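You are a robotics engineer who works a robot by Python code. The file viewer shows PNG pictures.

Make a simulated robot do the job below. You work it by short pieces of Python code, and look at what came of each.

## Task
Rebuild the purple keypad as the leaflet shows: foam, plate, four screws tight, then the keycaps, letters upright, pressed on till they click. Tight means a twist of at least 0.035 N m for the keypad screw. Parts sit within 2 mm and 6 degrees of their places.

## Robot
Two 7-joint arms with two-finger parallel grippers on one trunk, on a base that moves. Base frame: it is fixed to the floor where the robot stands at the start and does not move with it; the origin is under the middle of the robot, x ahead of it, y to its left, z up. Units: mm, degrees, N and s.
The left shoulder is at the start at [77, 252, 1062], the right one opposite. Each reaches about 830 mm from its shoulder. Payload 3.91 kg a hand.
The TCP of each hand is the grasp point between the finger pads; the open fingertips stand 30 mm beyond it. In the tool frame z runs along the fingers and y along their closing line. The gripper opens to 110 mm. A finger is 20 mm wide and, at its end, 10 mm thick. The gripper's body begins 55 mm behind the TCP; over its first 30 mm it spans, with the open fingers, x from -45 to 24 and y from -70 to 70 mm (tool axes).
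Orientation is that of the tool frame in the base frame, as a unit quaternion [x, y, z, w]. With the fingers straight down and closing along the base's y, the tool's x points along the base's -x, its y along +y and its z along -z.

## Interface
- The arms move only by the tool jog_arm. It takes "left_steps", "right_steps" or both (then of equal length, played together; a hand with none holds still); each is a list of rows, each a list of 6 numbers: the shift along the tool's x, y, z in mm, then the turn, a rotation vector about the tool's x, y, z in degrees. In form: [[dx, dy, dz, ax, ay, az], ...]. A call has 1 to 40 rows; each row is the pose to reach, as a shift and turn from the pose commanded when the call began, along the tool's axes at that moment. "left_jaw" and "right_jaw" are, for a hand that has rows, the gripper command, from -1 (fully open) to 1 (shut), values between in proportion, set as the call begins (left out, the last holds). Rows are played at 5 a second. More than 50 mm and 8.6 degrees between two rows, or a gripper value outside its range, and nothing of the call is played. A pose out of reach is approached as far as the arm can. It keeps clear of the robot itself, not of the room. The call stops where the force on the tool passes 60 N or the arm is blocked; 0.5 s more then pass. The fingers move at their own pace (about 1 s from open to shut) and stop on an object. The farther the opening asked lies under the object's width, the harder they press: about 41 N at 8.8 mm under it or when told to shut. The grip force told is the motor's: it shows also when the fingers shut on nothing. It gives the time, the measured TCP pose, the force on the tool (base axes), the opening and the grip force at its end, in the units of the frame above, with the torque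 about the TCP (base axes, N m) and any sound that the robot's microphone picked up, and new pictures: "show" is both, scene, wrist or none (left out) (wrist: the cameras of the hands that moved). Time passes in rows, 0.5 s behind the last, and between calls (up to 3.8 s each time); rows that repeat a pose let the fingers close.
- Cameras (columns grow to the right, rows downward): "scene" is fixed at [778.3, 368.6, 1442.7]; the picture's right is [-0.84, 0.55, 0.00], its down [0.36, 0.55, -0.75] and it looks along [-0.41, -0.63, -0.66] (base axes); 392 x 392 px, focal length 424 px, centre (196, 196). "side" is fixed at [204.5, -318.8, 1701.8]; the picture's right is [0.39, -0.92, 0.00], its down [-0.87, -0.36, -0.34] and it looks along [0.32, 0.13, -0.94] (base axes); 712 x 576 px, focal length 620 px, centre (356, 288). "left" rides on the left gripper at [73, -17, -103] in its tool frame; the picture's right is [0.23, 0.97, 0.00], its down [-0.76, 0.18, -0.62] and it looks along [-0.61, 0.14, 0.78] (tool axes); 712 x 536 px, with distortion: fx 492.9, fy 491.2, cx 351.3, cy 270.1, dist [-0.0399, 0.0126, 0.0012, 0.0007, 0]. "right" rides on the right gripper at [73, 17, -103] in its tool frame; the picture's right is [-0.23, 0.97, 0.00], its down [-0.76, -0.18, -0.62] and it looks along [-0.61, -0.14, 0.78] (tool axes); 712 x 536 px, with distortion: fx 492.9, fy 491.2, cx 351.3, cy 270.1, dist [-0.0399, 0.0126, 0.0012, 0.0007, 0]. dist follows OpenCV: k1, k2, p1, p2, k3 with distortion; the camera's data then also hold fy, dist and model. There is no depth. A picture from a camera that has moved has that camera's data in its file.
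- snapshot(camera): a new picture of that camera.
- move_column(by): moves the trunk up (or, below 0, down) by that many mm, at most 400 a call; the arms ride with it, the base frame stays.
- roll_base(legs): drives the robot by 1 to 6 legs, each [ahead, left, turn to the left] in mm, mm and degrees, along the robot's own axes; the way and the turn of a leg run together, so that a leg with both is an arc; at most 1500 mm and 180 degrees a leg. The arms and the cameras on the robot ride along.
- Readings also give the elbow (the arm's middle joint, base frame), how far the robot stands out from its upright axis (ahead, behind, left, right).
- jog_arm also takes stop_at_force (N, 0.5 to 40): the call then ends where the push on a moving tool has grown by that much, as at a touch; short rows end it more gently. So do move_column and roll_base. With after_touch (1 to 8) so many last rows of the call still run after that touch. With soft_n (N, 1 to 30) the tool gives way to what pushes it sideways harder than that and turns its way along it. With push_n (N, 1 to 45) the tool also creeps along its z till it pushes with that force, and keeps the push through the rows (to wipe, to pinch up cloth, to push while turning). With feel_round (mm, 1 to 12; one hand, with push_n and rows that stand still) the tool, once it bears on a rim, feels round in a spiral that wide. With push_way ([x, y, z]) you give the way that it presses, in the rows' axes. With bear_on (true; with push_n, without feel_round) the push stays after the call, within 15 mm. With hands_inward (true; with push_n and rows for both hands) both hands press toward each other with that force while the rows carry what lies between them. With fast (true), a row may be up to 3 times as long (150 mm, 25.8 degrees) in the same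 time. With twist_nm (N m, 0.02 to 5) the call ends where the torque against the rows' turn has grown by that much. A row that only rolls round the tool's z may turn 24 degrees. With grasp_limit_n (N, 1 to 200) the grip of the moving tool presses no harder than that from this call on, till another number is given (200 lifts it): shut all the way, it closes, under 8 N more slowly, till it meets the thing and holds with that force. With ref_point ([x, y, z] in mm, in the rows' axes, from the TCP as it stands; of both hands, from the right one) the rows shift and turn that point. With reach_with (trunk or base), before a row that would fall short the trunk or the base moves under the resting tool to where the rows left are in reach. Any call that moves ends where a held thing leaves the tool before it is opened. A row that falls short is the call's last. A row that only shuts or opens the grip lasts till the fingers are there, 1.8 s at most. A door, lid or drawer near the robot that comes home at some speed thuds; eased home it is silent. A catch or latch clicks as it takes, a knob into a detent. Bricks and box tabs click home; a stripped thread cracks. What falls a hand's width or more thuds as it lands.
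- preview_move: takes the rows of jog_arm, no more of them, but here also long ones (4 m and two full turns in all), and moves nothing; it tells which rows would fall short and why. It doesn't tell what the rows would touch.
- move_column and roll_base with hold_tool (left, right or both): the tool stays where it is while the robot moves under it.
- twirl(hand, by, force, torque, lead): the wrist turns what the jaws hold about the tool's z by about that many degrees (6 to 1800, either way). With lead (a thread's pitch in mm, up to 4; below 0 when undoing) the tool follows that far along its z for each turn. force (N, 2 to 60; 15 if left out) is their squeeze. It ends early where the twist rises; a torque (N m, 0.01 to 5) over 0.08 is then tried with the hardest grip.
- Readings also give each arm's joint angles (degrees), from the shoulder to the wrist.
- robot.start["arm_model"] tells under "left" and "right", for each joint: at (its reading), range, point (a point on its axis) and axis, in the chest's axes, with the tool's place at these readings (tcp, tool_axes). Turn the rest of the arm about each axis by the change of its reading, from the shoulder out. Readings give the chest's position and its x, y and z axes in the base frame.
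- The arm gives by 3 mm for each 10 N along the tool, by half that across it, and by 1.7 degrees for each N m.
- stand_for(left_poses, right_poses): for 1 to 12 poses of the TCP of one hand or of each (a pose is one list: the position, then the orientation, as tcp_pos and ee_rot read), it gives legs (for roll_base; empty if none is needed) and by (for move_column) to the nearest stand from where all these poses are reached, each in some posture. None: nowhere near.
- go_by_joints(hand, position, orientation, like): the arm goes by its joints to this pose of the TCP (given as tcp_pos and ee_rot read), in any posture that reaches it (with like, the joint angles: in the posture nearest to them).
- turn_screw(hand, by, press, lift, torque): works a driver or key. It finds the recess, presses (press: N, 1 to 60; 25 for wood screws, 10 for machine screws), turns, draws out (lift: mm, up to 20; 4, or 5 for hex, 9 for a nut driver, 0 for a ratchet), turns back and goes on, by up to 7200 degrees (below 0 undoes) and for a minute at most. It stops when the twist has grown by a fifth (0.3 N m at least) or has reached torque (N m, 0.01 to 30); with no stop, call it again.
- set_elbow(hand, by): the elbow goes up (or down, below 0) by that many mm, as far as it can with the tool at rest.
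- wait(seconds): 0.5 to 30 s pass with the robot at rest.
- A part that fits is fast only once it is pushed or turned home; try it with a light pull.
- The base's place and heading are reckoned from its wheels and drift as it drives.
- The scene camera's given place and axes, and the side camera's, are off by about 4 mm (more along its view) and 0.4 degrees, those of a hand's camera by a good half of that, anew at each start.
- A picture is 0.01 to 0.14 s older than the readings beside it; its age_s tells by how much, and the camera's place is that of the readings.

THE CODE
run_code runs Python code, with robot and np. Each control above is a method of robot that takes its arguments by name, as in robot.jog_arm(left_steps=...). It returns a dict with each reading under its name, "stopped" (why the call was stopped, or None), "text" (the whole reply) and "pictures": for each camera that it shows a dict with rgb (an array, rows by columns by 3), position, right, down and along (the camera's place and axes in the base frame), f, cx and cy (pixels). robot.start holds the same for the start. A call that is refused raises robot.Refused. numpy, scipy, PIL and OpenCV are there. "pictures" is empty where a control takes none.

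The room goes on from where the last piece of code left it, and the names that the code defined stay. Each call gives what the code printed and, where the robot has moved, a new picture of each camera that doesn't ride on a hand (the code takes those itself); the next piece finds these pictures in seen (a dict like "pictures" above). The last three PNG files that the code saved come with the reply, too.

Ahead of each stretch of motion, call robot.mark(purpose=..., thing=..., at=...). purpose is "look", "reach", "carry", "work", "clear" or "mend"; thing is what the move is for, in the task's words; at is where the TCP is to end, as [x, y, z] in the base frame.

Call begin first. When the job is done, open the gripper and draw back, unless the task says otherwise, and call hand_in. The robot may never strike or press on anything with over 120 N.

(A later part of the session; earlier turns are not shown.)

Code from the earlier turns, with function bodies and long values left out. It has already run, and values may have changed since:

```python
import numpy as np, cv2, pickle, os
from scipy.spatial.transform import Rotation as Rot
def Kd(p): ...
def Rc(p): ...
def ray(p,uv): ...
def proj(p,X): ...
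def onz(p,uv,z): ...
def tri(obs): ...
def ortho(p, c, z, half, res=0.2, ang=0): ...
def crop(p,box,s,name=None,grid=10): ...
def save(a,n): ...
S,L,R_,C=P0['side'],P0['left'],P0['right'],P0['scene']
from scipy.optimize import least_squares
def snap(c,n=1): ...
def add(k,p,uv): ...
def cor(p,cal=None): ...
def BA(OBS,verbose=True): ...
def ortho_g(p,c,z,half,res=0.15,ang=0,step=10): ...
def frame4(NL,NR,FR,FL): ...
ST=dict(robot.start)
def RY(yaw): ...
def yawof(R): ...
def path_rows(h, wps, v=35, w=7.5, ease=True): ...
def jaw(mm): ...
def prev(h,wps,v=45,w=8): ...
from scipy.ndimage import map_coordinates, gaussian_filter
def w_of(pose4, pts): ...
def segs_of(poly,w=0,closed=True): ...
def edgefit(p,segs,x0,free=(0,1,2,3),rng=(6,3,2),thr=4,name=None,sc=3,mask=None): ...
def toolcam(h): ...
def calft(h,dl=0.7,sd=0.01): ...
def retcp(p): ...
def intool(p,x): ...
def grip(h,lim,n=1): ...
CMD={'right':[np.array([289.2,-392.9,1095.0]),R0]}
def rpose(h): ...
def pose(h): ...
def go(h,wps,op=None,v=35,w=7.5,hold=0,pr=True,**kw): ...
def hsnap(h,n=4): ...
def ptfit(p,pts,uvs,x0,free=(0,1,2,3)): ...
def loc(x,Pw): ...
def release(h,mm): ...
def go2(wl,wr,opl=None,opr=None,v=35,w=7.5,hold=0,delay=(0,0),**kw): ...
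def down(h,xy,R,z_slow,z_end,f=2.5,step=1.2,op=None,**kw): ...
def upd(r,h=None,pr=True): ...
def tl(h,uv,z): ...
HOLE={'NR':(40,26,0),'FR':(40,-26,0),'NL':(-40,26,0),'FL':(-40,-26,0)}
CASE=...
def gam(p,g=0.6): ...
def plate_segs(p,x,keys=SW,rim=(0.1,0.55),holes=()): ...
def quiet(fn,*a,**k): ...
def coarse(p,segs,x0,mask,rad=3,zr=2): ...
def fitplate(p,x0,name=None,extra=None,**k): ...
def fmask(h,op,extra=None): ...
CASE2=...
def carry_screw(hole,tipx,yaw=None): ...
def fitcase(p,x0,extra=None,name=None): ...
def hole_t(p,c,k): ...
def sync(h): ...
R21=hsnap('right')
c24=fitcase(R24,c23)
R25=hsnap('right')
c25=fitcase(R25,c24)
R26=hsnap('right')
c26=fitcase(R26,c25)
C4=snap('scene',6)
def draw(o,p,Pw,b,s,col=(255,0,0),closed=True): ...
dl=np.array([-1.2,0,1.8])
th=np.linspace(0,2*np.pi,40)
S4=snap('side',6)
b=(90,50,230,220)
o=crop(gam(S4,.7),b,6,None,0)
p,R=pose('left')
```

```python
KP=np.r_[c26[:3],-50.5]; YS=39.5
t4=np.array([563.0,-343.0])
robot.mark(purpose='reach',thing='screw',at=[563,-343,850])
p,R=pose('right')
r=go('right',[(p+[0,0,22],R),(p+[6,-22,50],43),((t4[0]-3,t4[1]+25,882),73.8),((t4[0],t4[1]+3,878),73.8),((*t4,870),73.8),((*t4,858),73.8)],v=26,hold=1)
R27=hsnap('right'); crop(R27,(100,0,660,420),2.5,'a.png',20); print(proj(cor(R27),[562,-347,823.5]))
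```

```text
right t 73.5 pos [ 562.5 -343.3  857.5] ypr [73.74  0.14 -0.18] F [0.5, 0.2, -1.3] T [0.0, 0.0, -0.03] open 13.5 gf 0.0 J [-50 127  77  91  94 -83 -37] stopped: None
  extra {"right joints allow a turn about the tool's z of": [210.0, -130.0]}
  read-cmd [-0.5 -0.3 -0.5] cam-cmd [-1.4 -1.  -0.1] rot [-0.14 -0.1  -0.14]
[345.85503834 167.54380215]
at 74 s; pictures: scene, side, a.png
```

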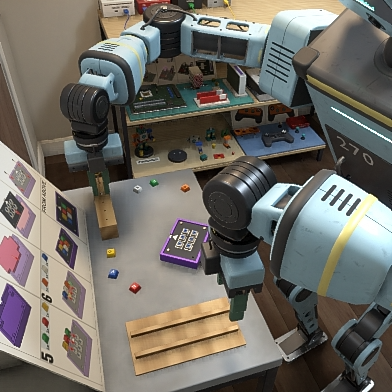

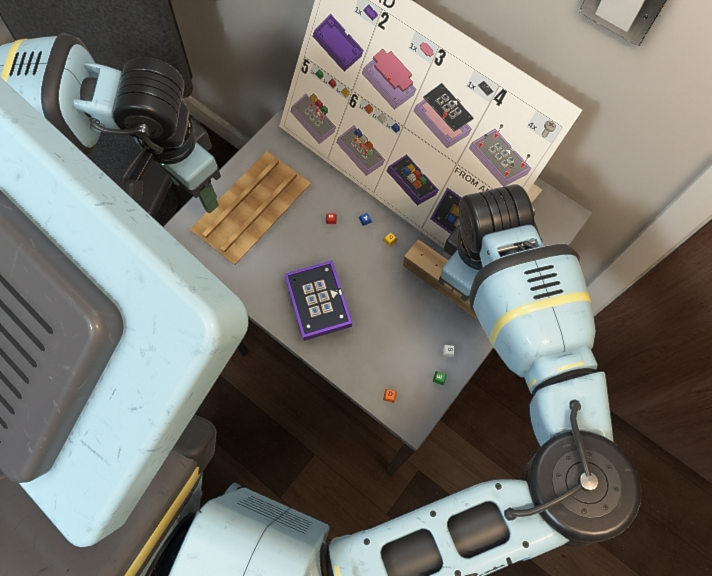

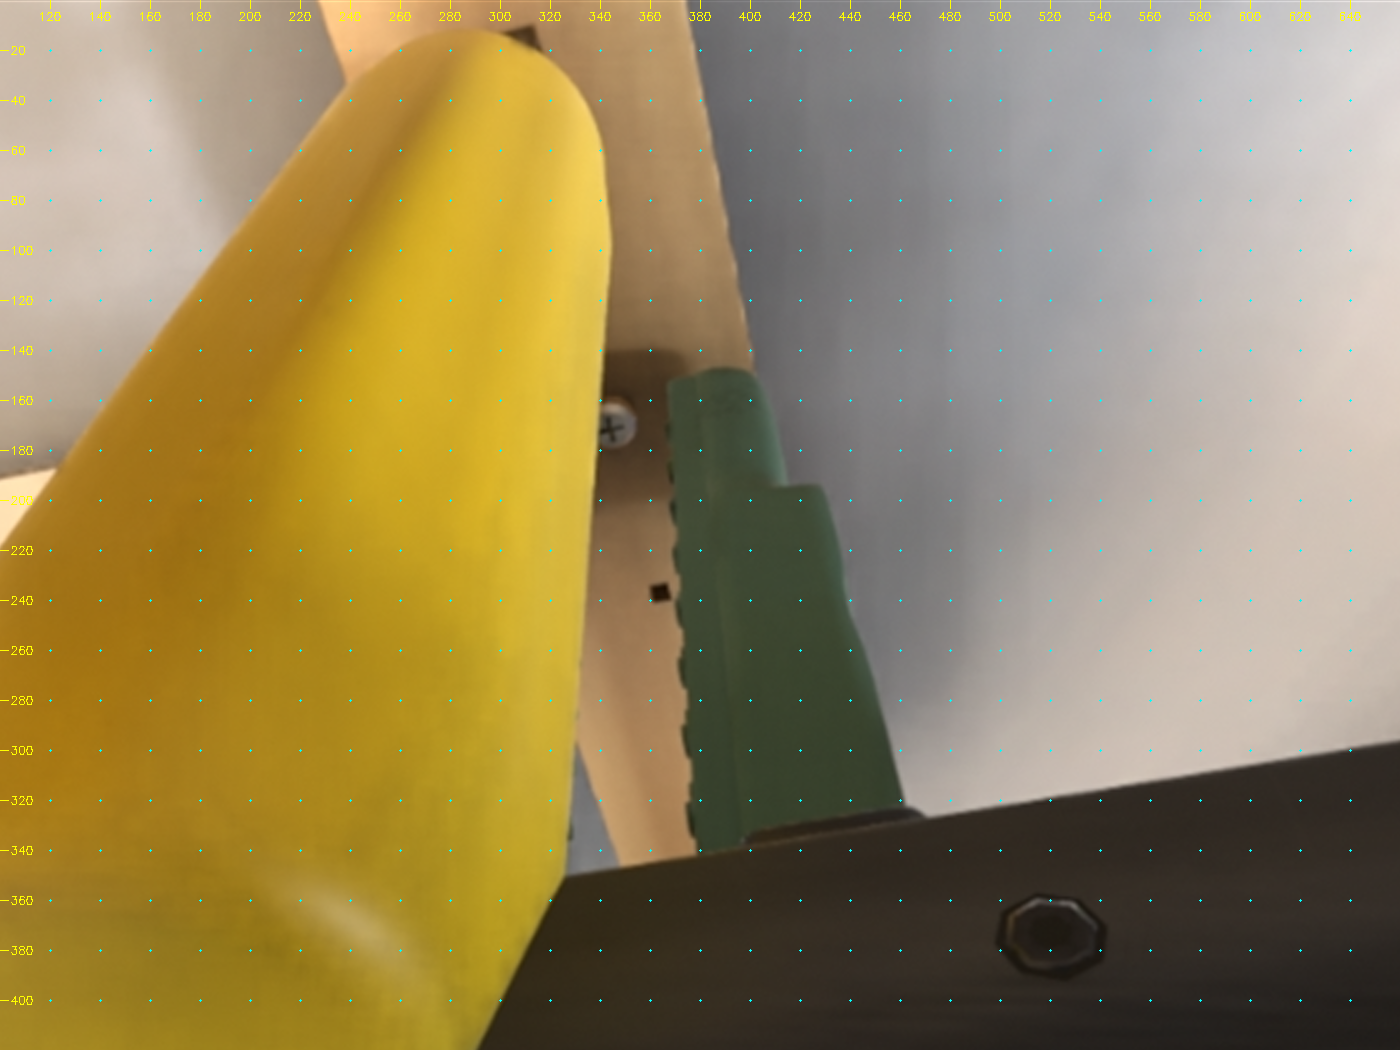

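```python
Y=tl('right',(344.6,171.2),34.2); print(Y.round(2))
p,R=pose('right'); t=p+R.apply([0,Y[1]+0.3,0])
r=down('right',t,R,853,846,step=1.0)
R28=hsnap('right'); crop(R28,(240,100,420,240),6,'a.png',10); crop(R28,(0,0,712,536),2,'b.png',50)
```

```text
[ 3.18 -0.76 34.2 ]
right t 75.4 pos [ 564.2 -342.9  851.2] ypr [73.74  0.14 -0.18] F [0.0, -1.0, 1.0] T [-0.01, -0.02, 0.01] open 13.5 gf 0.1 J [-51 127  76  90  94 -82 -37] stopped: stopped in row 7 (right hand): the force on the tool changed by as much as was asked; the commanded pose now lies on the row's line, as far along as the tool got
  extra {"right joints allow a turn about the tool's z of": [210.0, -130.0]}
  rows z [853. 852. 851. 850. 849. 848. 847. 846.]
  read-cmd [0.8 0.2 0. ] cam-cmd [-0.2 -1.3 -1.1] rot [-0.11 -0.14 -0.1 ]
at 75 s; pictures: scene, side, a.png, b.png
```

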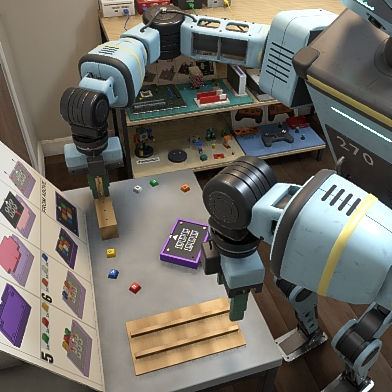

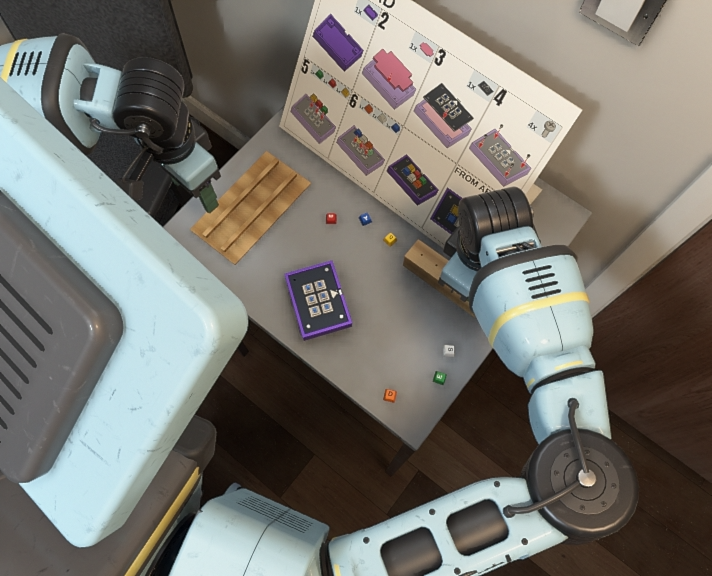

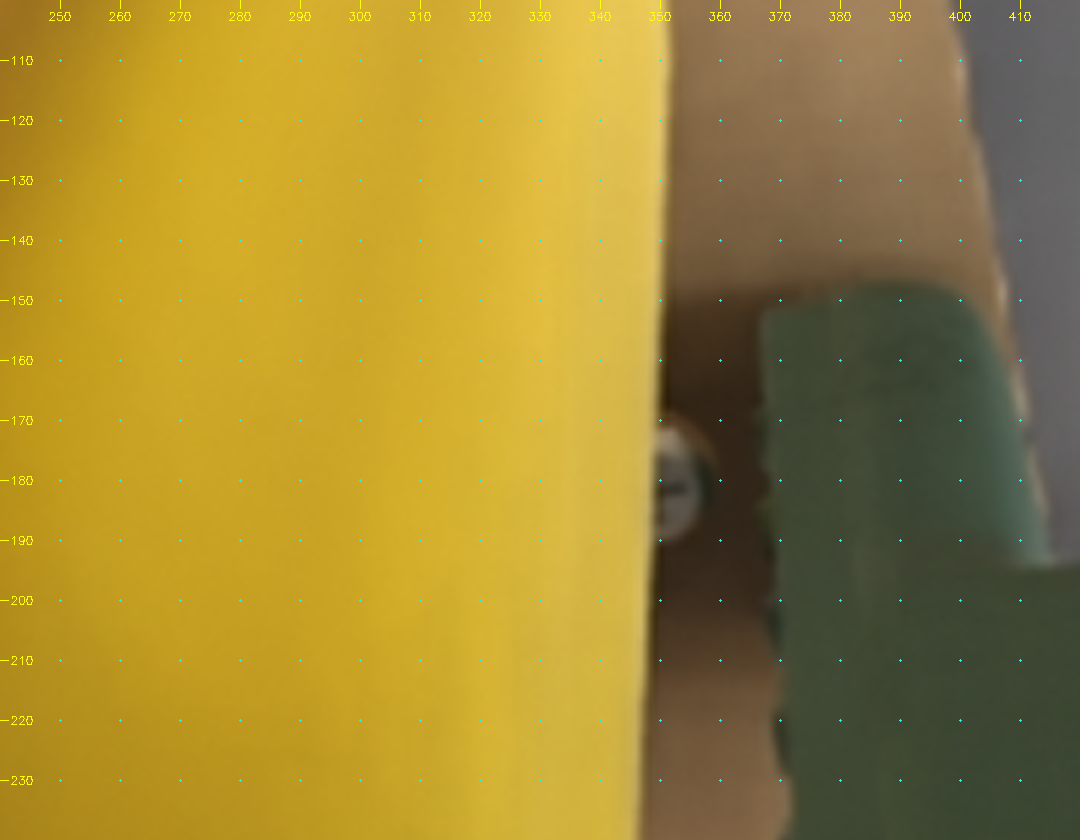

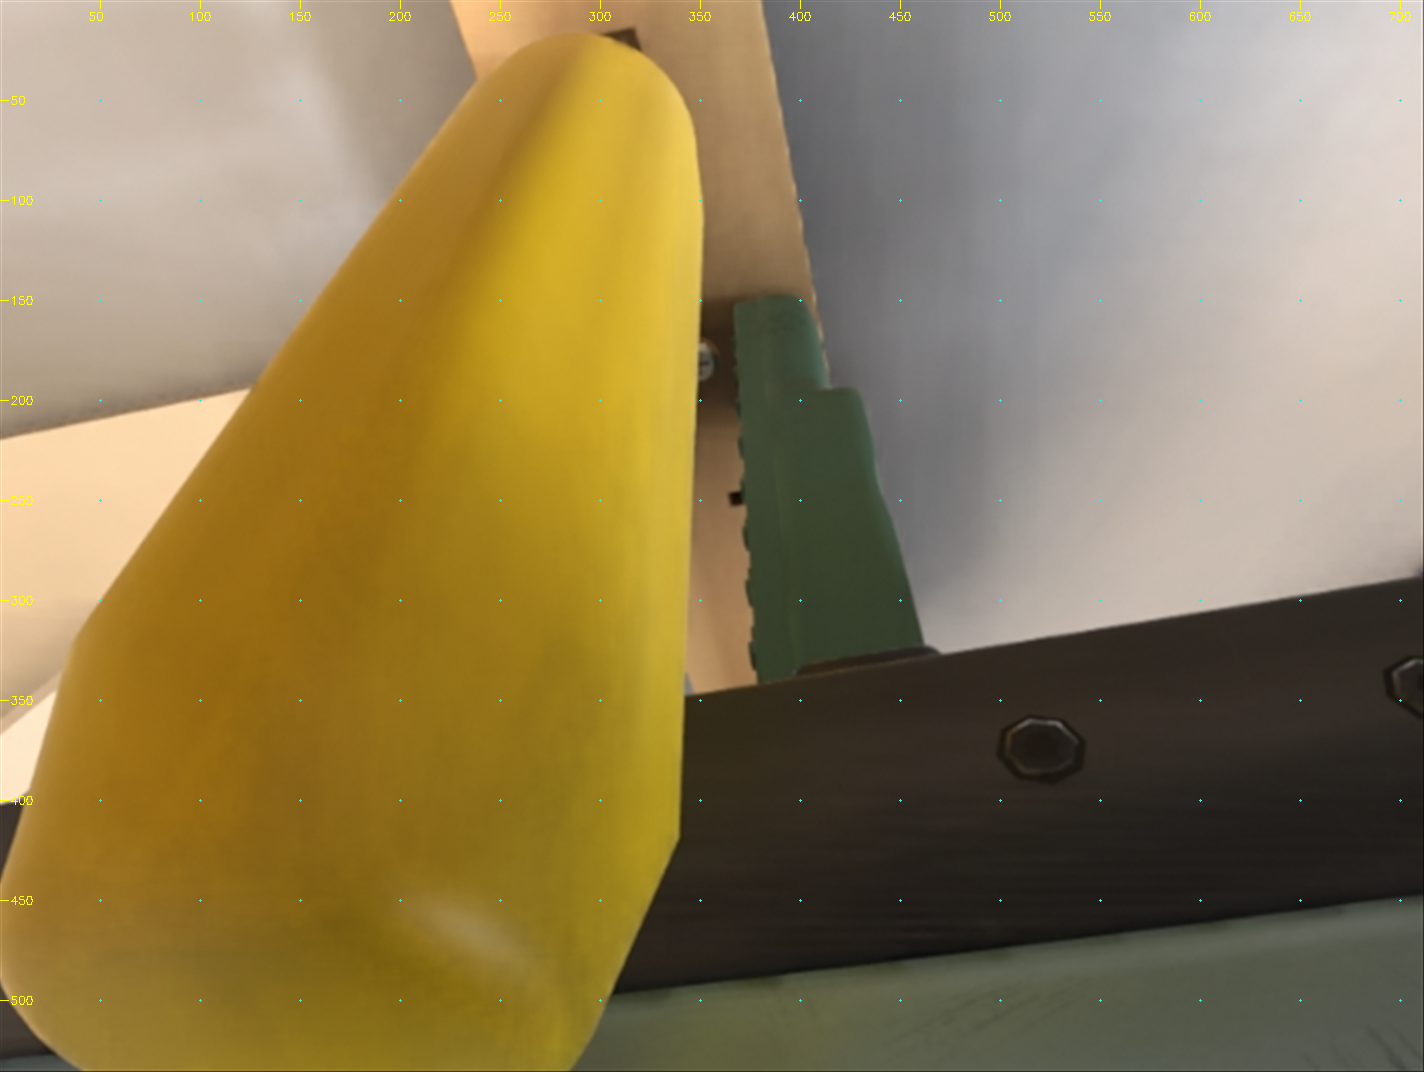

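```python
t=w_of(KP,HOLE['FL'])-RY(YS).apply([3.6,0,0])
pv=robot.preview_move(right_steps=path_rows('right',[((560,-320,870),73.8),((t[0],t[1],866),YS),((t[0],t[1],831),YS)]))['text']; print(pv)
if 'every row' in pv:
    R29=carry_screw('FL',3.6,yaw=True)
    crop(gam(R29),(100,0,460,280),3.5,'a.png',20); crop(gam(R29),(300,120,390,210),10,'b.png')
    c29=fitcase(R29,KP); print(hole_t(R29,c29,'FL'))
```

```text
right hand would fall short: row 8, 9, 10 (row 8: joint 2 at its end (1 is at the shoulder); short by 16.0 mm and 2.0 degrees; another posture of the arm reaches the last pose; with reach_with the robot looks for a place from which the rows are in reach)
at 75 s; pictures: scene, side
```

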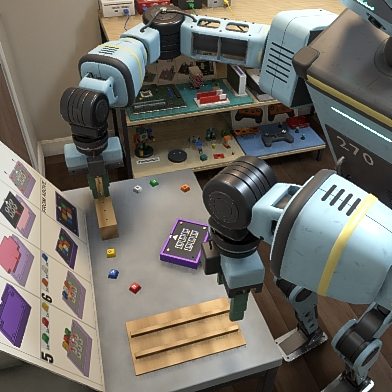

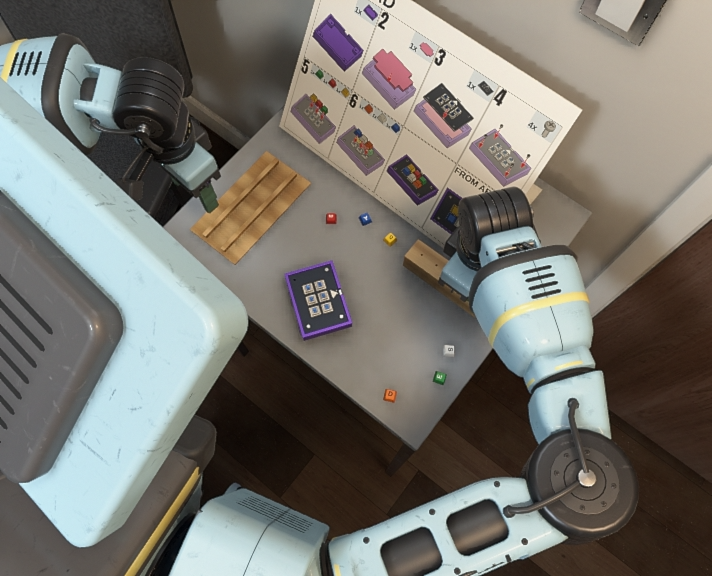

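```python
r=grip('right',10); assert 3.5<r['right_opening']<6
robot.mark(purpose='carry',thing='screw',at=[float(t[0]),float(t[1]),831.5])
p,R=pose('right')
r=go('right',[(p+[0,0,13],R)],v=6,pr=False)
b0=np.array(ST['robot x, y, heading']); cen=np.r_[b0[:2],0]
pre=cen+Rot.from_euler('z',-16,degrees=True).apply(np.r_[t[:2],872]-cen); print(pre)
r=go('right',[(p+[-5,28,22],R),(pre,YS-16+8)],v=28)
r=upd(robot.roll_base(legs=[[0,0,16]])); print(r['text'])
```

```text
right t 76.6 pos [ 564.  -342.8  851.2] ypr [73.74  0.16 -0.02] F [-1.0, 0.1, 0.3] T [0.0, -0.02, 0.0] open 5.0 gf 10.8 J [-51 127  76  90  94 -82 -37] stopped: None
  extra {'left_mean force': [0.0, 0.09, -0.06], 'right_mean force': [-0.34, -0.32, -0.02], "right joints allow a turn about the tool's z of": [210.0, -130.0]}
[ 435.55437661 -224.38812451  872.        ]
right t 79.7 pos [ 435.4 -225.6  871.7] ypr [31.69  0.03 -0.11] F [0.5, -0.3, -0.2] T [0.01, 0.0, 0.01] open 5.0 gf 10.6 J [-45 128  75 123  94 -82  37] stopped: None
  extra {"right joints allow a turn about the tool's z of": [130.0, -210.0]}
left t 81.1 pos [480.  210.1 920.6] ypr [-4.36 -0.   -0.11] F [0.0, -0.4, 0.1] T [-0.01, 0.0, 0.0] open 57.6 gf 0.1 J [ 130   23  -92   94  -83   91 -129] stopped: None
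right t 81.1 pos [480.9 -97.8 872.2] ypr [47.13 -0.1  -0.05] F [0.5, 0.7, -0.3] T [0.04, -0.01, -0.03] open 5.0 gf 10.1 J [-45 127  75 123  94 -82  38] stopped: None
time_s: 81.1
left_tcp_pos: [480.0, 210.1, 920.6]
left_ee_rot: [0.038, 0.999, -0.001, 0.0]
left_force: [0.0, -0.4, 0.1]
left_torque: [-0.01, 0.0, 0.0]
left_opening: 57.6
left_grasp_force: 0.1
left_joint angles: [129.8, 22.6, -91.6, 94.1, -83.0, 90.7, -128.7]
left_elbow: [280.9, 448.4, 1103.4]
right_tcp_pos: [480.9, -97.8, 872.2]
right_ee_rot: [-0.4, 0.917, 0.0, 0.001]
right_force: [0.5, 0.7, -0.3]
right_torque: [0.04, -0.01, -0.03]
right_opening: 5.0
right_grasp_force: 10.1
right_joint angles: [-44.9, 127.4, 75.0, 122.8, 94.0, -81.8, 37.7]
right_elbow: [423.8, -398.2, 1102.2]
trunk travel left (down, up): [-324.0, 190.0]
robot x, y, heading: [-0.7, -0.6, 15.6]
stands out: [567.0, 312.0, 414.0, 569.0]
chest position: [58.4, 15.6, 1071.2]
chest axes: [[0.8131, 0.2306, -0.5345], [-0.2727, 0.9621, 0.0003], [0.5143, 0.1455, 0.8452]]
at 81 s; pictures: scene, side
```

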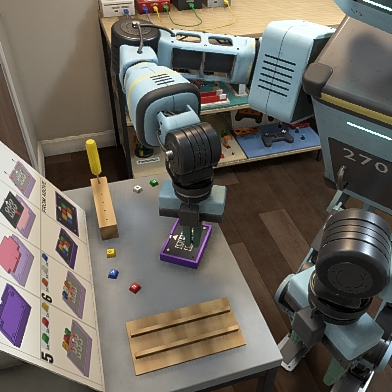

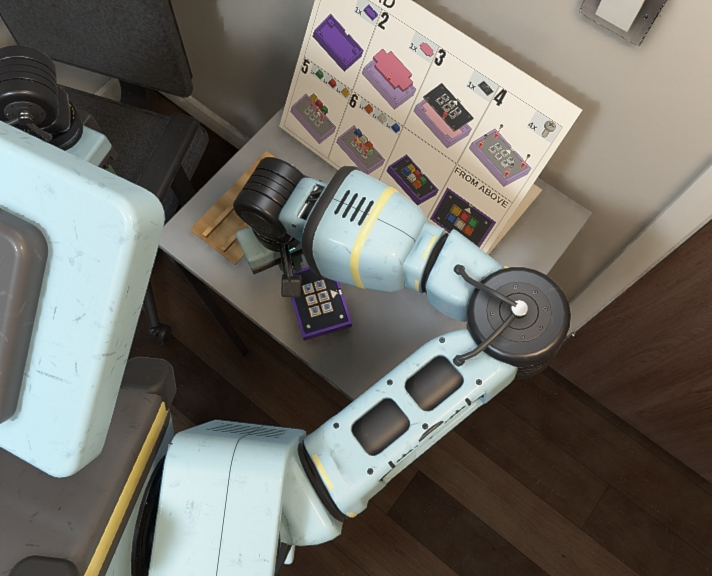

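```python
CMD['right']=[rpose('right')[0],RY(31.5+15.8)]; CMD['left']=[rpose('left')[0],RY(-20+15.8)]
print(sync('right'))
R29=hsnap('right')
m=fmask('right',5); x=coarse(R29,CASE2+CASE[5:],KP,m,rad=8,zr=0); c29=fitcase(R29,x,name='a.png'); print(hole_t(R29,c29,'FL'))
crop(gam(R29),(300,120,390,210),10,'b.png')
```

```text
[-0.32516646 -0.37472486 -0.32987103]
  read-cmd [0.3 0.4 0.3] cam-cmd [-0.3 -0.4 -0.3] rot [-0.01  0.05 -0.32]
fit [ 464.87 -145.4   797.17  -50.34] n 251 mad 0.24 
[ 2.25 -0.03 74.7 ]
at 81 s; pictures: a.png, b.png
```

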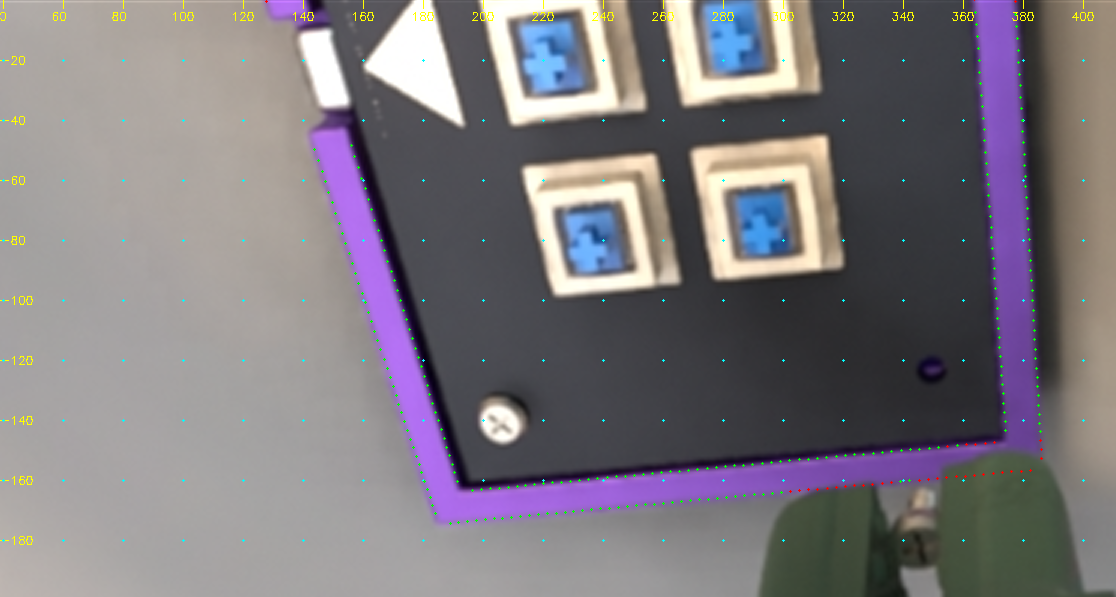

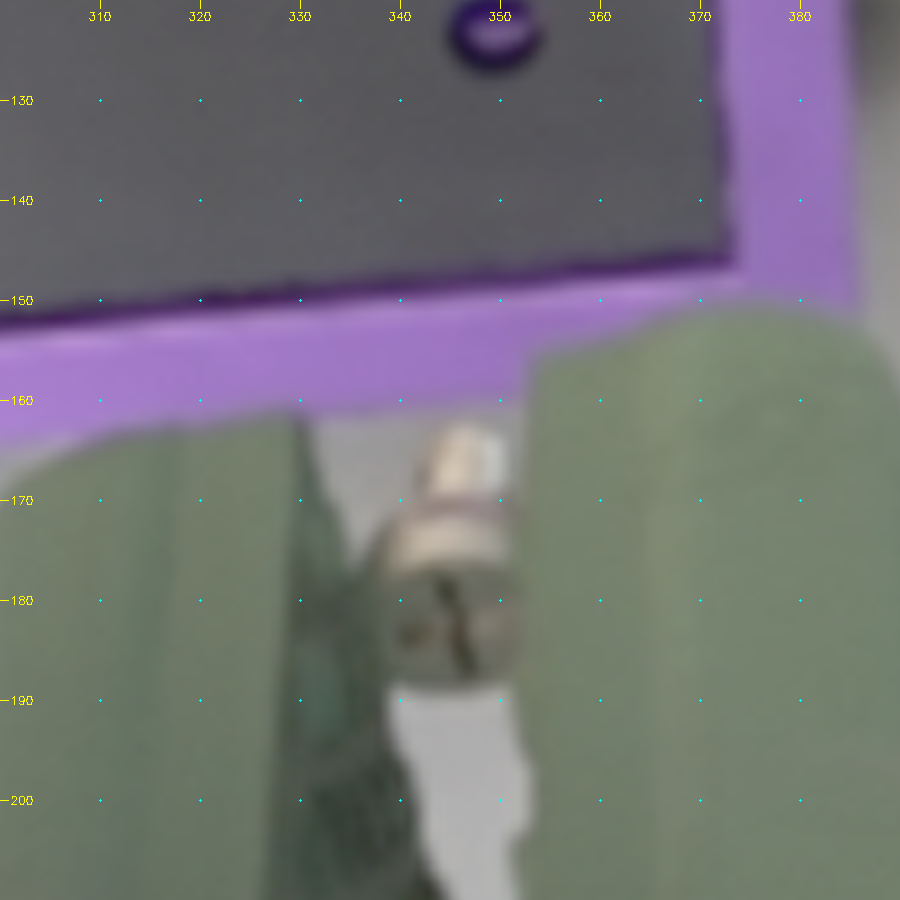

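```python
h_=hole_t(R29,c29,'FL'); tip=tl('right',(346.6,167),36.2); ph=tl('right',(349.5,123.2),h_[2]); print(h_,'tip',tip.round(2),'plate hole',ph.round(2)); dph=ph-h_
p,R=pose('right'); d=ph-tip; d[2]=h_[2]-38.6
r=go('right',[(p+R.apply(d*[1,1,0.6]),R),(p+R.apply(d),R)],v=10,hold=2)
R30=hsnap('right'); c30=fitcase(R30,c29); print(hole_t(R30,c30,'FL')+dph); crop(gam(R30),(300,120,390,210),10,'b.png')
```

```text
[ 2.25 -0.03 74.7 ] tip [ 3.42 -0.11 36.2 ] plate hole [ 1.67  0.28 74.7 ]
right t 82.6 pos [481.7 -98.  837.1] ypr [47.13 -0.1  -0.05] F [-1.4, -1.1, 0.4] T [0.02, 0.03, 0.0] open 5.0 gf 10.5 J [-48 128  72 122  90 -78  38] stopped: None
  extra {'left_mean force': [0.31, 0.09, -0.33], 'right_mean force': [0.1, -0.27, -0.03], "right joints allow a turn about the tool's z of": [130.0, -210.0]}
  read-cmd [ 0.2 -1.4  1.3] cam-cmd [-0.2  0.7  0.1] rot [ 0.    0.01 -0.3 ]
fit [ 464.53 -145.19  797.77  -50.31] n 206 mad 0.37 
[ 3.51578986  0.30190794 38.        ]
at 83 s; pictures: scene, side, b.png
```

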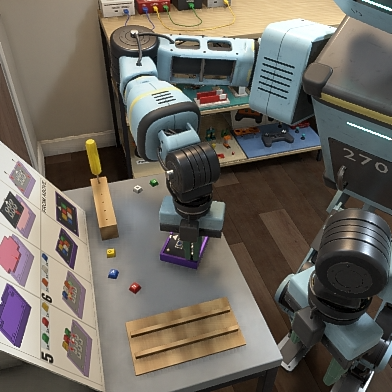

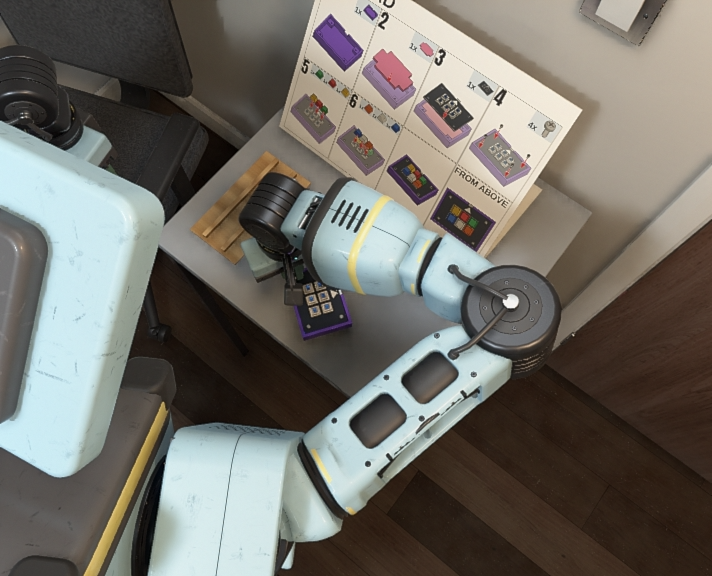

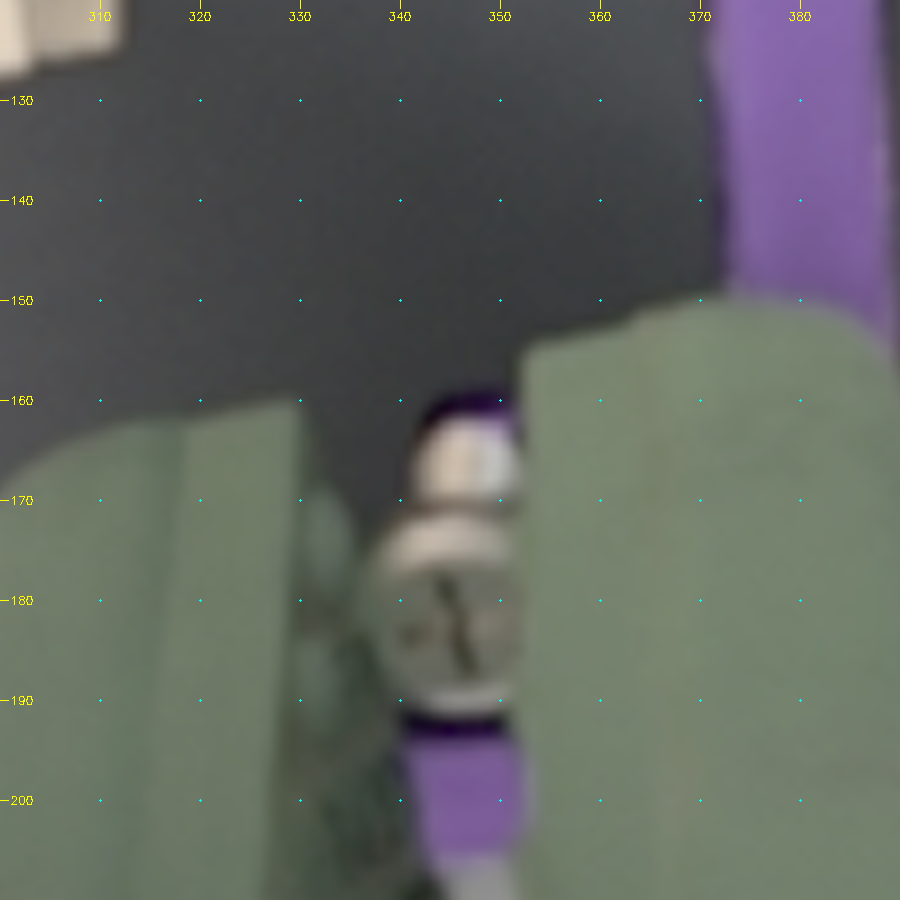

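```python
p,R=pose('right')
r=go('right',[(p+R.apply([0,0.2,1]),R),(p+R.apply([0,0.2,4.0]),R)],v=1.1,hold=1,stop_at_force=2.5)
R31=hsnap('right'); c31=fitcase(R31,c30); h_=hole_t(R31,c31,'FL'); print(h_); crop(gam(R31),(300,120,390,210),10,'a.png')
if not r['stopped'] and h_[2]<34.7:
    robot.mark(purpose='clear',thing='screw',at=[481.5,-97,855])
    r=release('right',13)
    R32=hsnap('right'); c32=fitcase(R32,c31); crop(gam(R32),(120,100,420,240),4.5,'b.png')
    for hh in (0,4.5,6.5): print(hh,proj(cor(R32),w_of(c32,[[-40,26,hh],[-40,-26,hh]])).round(1).tolist())
```

```text
right t 84.0 pos [482.4 -94.9 832.3] ypr [47.13 -0.1  -0.05] F [0.0, -0.7, -0.8] T [0.02, -0.01, 0.02] open 5.0 gf 11.1 J [-48 129  72 122  89 -78  38] stopped: None
  extra {"right joints allow a turn about the tool's z of": [130.0, -210.0]}
  read-cmd [1.1 1.6 0.5] cam-cmd [-0.1  1.4  0.1] rot [-0.08  0.06 -0.23]
fit [ 464.1  -145.6   796.85  -50.37] n 204 mad 0.27 
[ 4.66 -0.22 34.92]
at 84 s; pictures: scene, side, a.png
```

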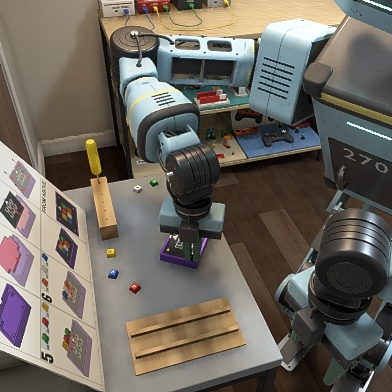

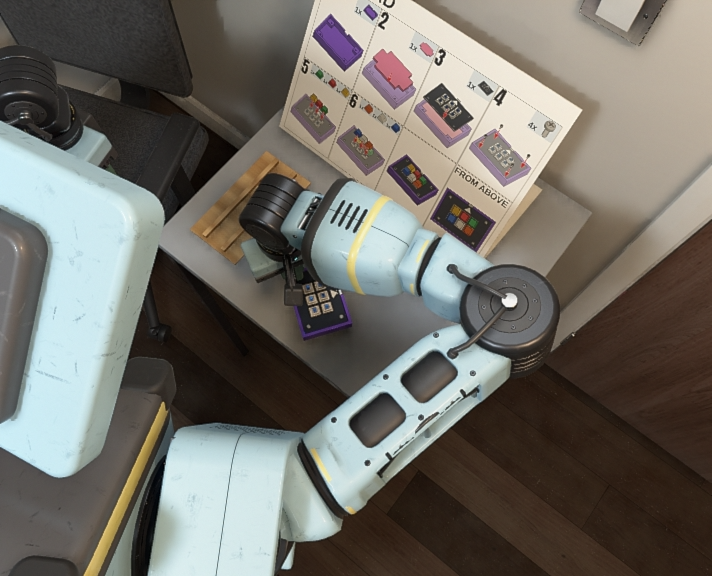

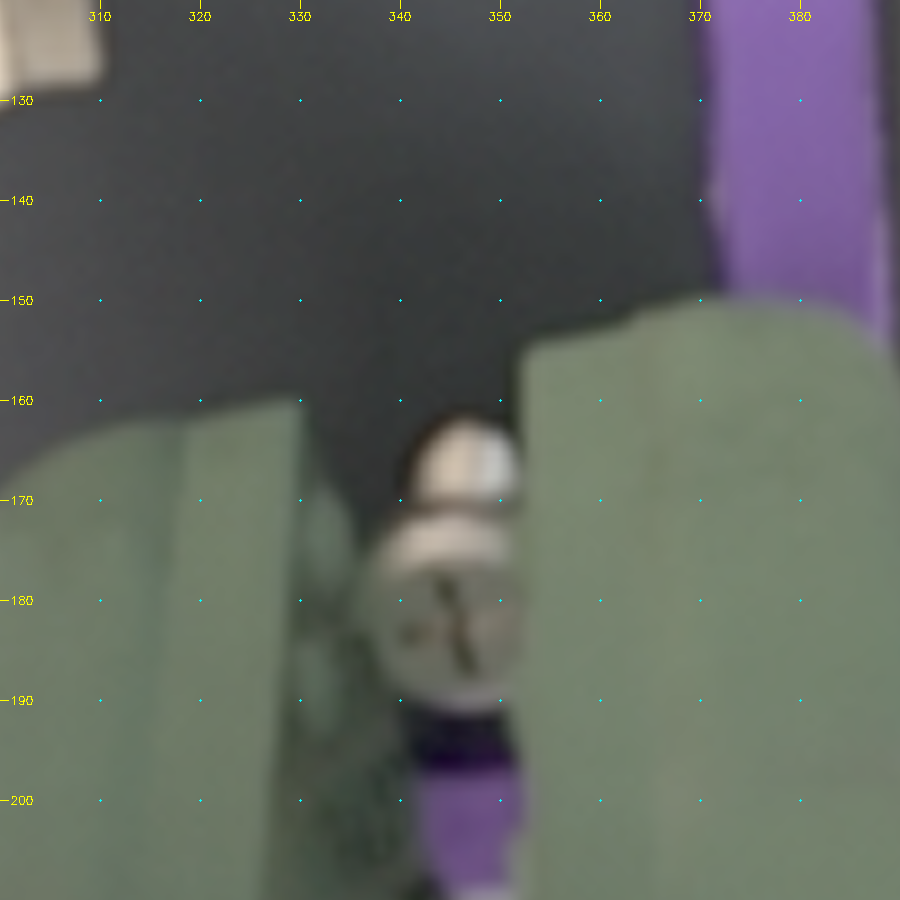

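```python
p,R=pose('right')
r=go('right',[(p+R.apply([0.4,0,1.0]),R)],hold=1)
robot.mark(purpose='clear',thing='screw',at=[481.5,-97,855])
r=release('right',13)
R32=hsnap('right'); c32=fitcase(R32,c31); print(hole_t(R32,c32,'FL')); crop(gam(R32),(120,100,420,240),4.5,'b.png')
for hh in (0,4.5,6.5): print(hh,proj(cor(R32),w_of(c32,[[-40,26,hh],[-40,-26,hh]])).round(1).tolist())
```

```text
right t 84.5 pos [481.3 -97.3 831.2] ypr [47.13 -0.1  -0.05] F [0.1, 0.1, 0.1] T [0.0, -0.04, -0.01] open 5.0 gf 11.3 J [-48 128  71 122  89 -77  38] stopped: None
  extra {"right joints allow a turn about the tool's z of": [130.0, -210.0]}
right t 85.1 pos [481.3 -97.3 831.2] ypr [47.13 -0.1  -0.05] F [-0.6, 0.4, 0.4] T [0.04, 0.02, -0.02] open 13.2 gf 0.0 J [-48 128  71 122  89 -77  38] stopped: None
  extra {'left_mean force': [0.07, -0.07, -0.28], 'right_mean force': [0.63, -0.05, 0.26], "right joints allow a turn about the tool's z of": [130.0, -210.0]}
  read-cmd [ 0.2 -0.5  0.4] cam-cmd [0.  0.9 0.6] rot [ 0.03  0.02 -0.19]
fit [ 464.5  -145.1   797.15  -50.4 ] n 212 mad 0.37 
[ 3.62 -0.19 33.62]
0 [[176.2, 185.6], [346.1, 170.4]]
4.5 [[172.0, 193.0], [346.0, 177.6]]
6.5 [[170.1, 196.4], [345.9, 180.9]]
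at 85 s; pictures: scene, side, b.png
```

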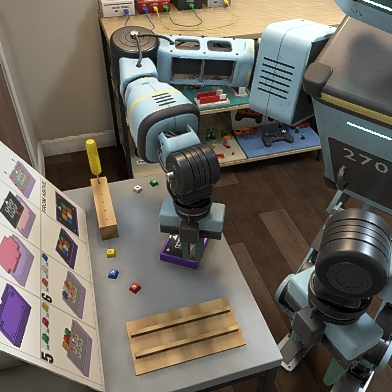

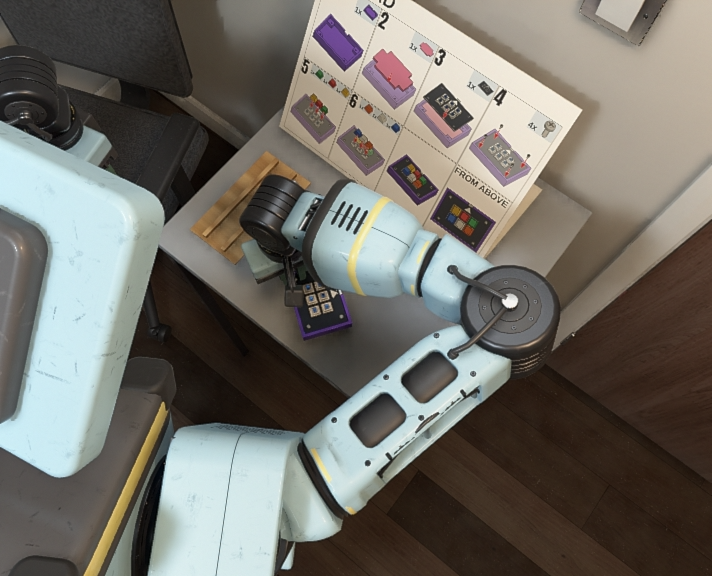

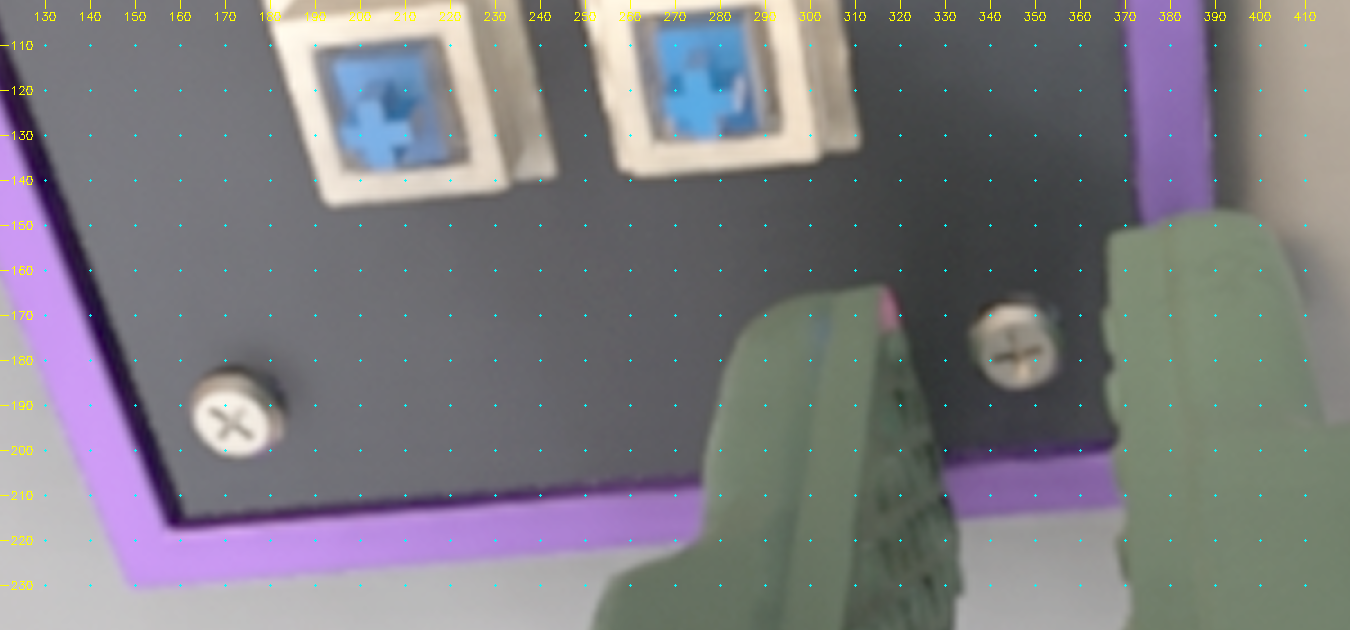

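```python
def ymask(p):
    im=p['rgb'].astype(float); return gaussian_filter(1-im[...,2]/(im[...,0]+1),0.7)
sil=[(R28,[(192.5,100),(125,195),(39,318),(351.5,110),(348.5,200),(340,417.5)]),(R27,[(197,94),(130,177),(100,218),(344.5,100),(340,165),(326.5,348)]),(R21,[(120,105),(60,173),(0,238.5),(0,14)])]
def res(x):
    a=np.array([x[0],x[1],890]); d=np.array([x[2],x[3],1]); d/=np.linalg.norm(d); r=[]
    for p,uv in sil:
        q=cor(p)
        for v in ray(q,uv):
            n=np.cross(v,d); r.append((abs(n@(q['position']-a))/np.linalg.norm(n)-x[4])/0.3)
    return np.r_[r,(x[2]-0.03)/0.015,(x[3]-0.015)/0.015]
s=least_squares(res,[553,-385,0.03,0.015,10]); print(s.x.round(3),s.fun.round(1))
print('hole corners',onz(cor(R21),[(122,10),(133,1),(149,12),(139,30)],819).round(1), onz(cor(R28),[(317,14.5)],820).round(1),onz(cor(R27),[(313,10.5)],819).round(1))
save(np.hstack([crop(R21,(90,0,180,80),8),crop(C,(75,130,120,190),10.67)[:640]]),'a.png')
```

```text
[ 552.571 -385.452    0.028    0.013   11.162] [-0.1 -0.2 -0.3  1.   1.4  1.4 -1.   0.8  0.8 -1.3 -1.2 -1.2 -0.7  0.4  0.3 -0.2 -0.1 -0.1]
hole corners [[ 550.  -389.   819. ]
 [ 546.9 -387.   819. ]
 [ 547.6 -383.1  819. ]
 [ 552.7 -384.4  819. ]] [[ 547.5 -387.4  820. ]] [[ 548.6 -387.6  819. ]]
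at 85 s; pictures: a.png
```

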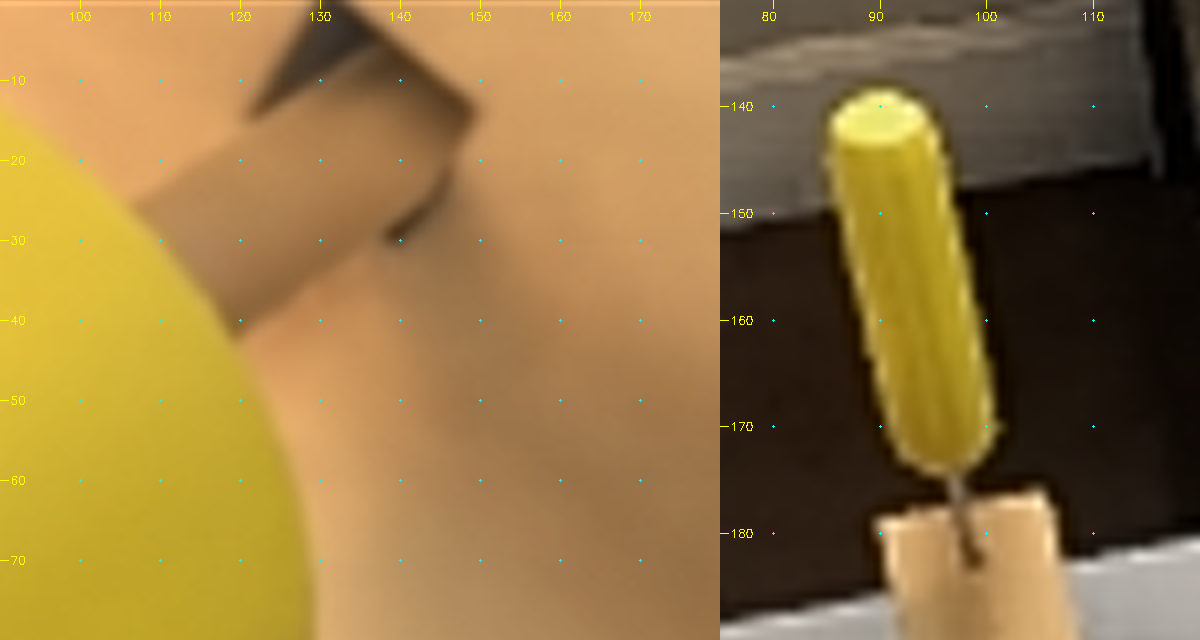

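```python
KP=np.array([464.5,-145.2,797.3,-50.37])
dax=np.array([0.028,0.013,1.]); dax/=np.linalg.norm(dax); d0=np.array([553.0,-388.0,890])
RD=Rot.from_rotvec(np.cross([0,0,1],dax))*RY(74)
def dpt(z): return d0+dax*(z-890)/dax[2]
robot.mark(purpose='reach',thing='screwdriver',at=[float(v) for v in dpt(896)])
p,R=pose('right')
wp=[(p+[0,0,24],R),(p+[10,-40,70],50),(dpt(995)+[-10,40,0],RD),(dpt(990),RD),(dpt(980),RD)]
prev('right',wp+[(dpt(896),RD)])
r=go('right',wp[:1],v=25,pr=False)
r=go('right',wp[1:],op=40,v=35,hold=1,grasp_limit_n=200)
R33=hsnap('right'); b=(220,0,480,260); o=crop(R33,b,4,None,20)
for z in (850,890,934): draw(o,R33,dpt(z)+np.c_[11.2*np.cos(th),11.2*np.sin(th),0*th],b,4)
save(o,'a.png')
```

```text
every row is in reach
right t 88.4 pos [ 555.6 -387.7  980.8] ypr [73.75  1.15  1.15] F [-0.1, -0.5, -0.1] T [-0.05, -0.01, 0.01] open 40.1 gf 0.1 J [ -27   97   75   99   96 -106  -41] stopped: None
  extra {"right joints allow a turn about the tool's z of": [210.0, -130.0]}
  read-cmd [ 0.1 -0.9  0.8] cam-cmd [-0.5 -1.5  0.1] rot [-0.16 -0.05 -0.34]
at 88 s; pictures: scene, side, a.png
```

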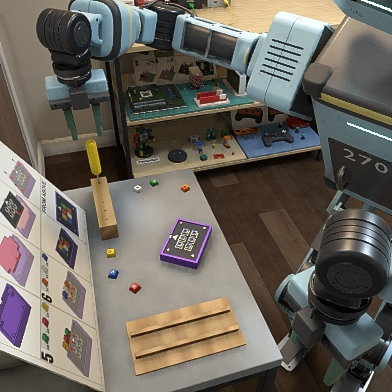

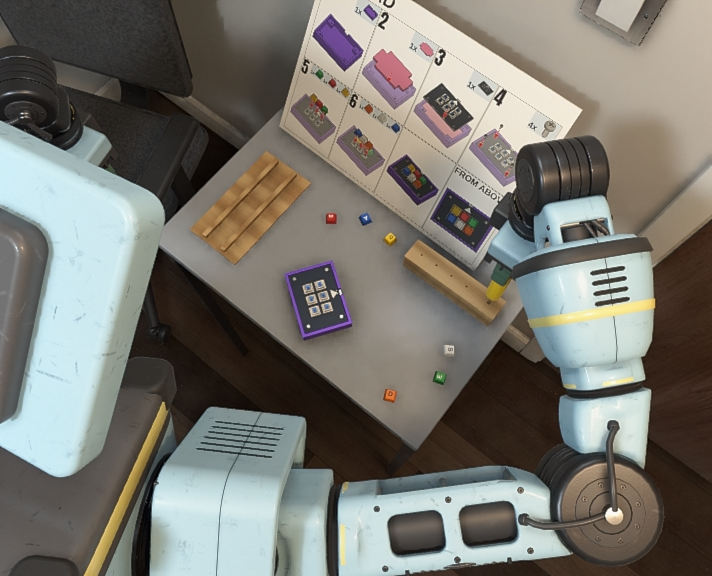

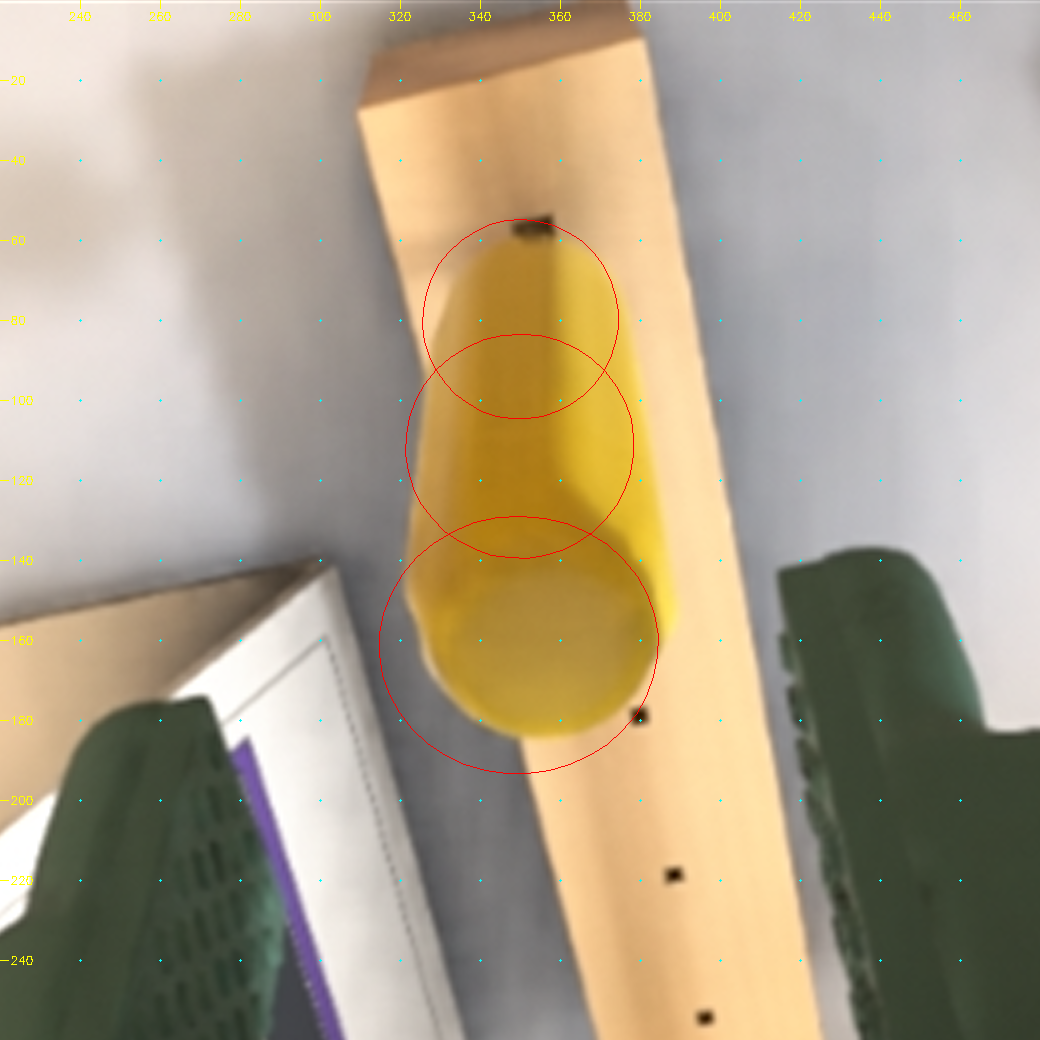

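```python
print(tl('right',(355.5,159),45),tl('right',(353.5,59),161), onz(cor(R33),[(379.8,178.8),(353.5,59)],819.5))
d0=d0+RD.apply([0,1.9,0])
r=go('right',[(dpt(965),RD),(dpt(896),RD)],v=22,hold=1)
R34=hsnap('right'); b=(180,60,520,400); o=crop(R34,b,3.5,None,20)
for z in (850,890,925): draw(o,R34,dpt(z)+np.c_[11.2*np.cos(th),11.2*np.sin(th),0*th],b,3.5)
draw(o,R34,dpt(819.5)+np.c_[2*np.cos(th),2*np.sin(th),0*th],b,3.5)
save(o,'a.png')
```

```text
[ 1.22772719  2.20894062 45.        ] [  0.73371397   1.9187746  161.        ] [[ 568.02902299 -322.91726399  819.5       ]
 [ 548.93339506 -389.17873492  819.5       ]]
right t 89.9 pos [ 550.7 -388.2  896.9] ypr [73.75  1.31  1.12] F [0.2, -0.7, 0.7] T [0.01, 0.0, 0.0] open 40.1 gf 0.2 J [-32  94  67 103  92 -94 -41] stopped: None
  extra {"right joints allow a turn about the tool's z of": [210.0, -130.0]}
  read-cmd [-0.6 -0.8  0.9] cam-cmd [-0.7 -1.3 -0.3] rot [-0.23 -0.11 -0.32]
at 90 s; pictures: scene, side, a.png
```

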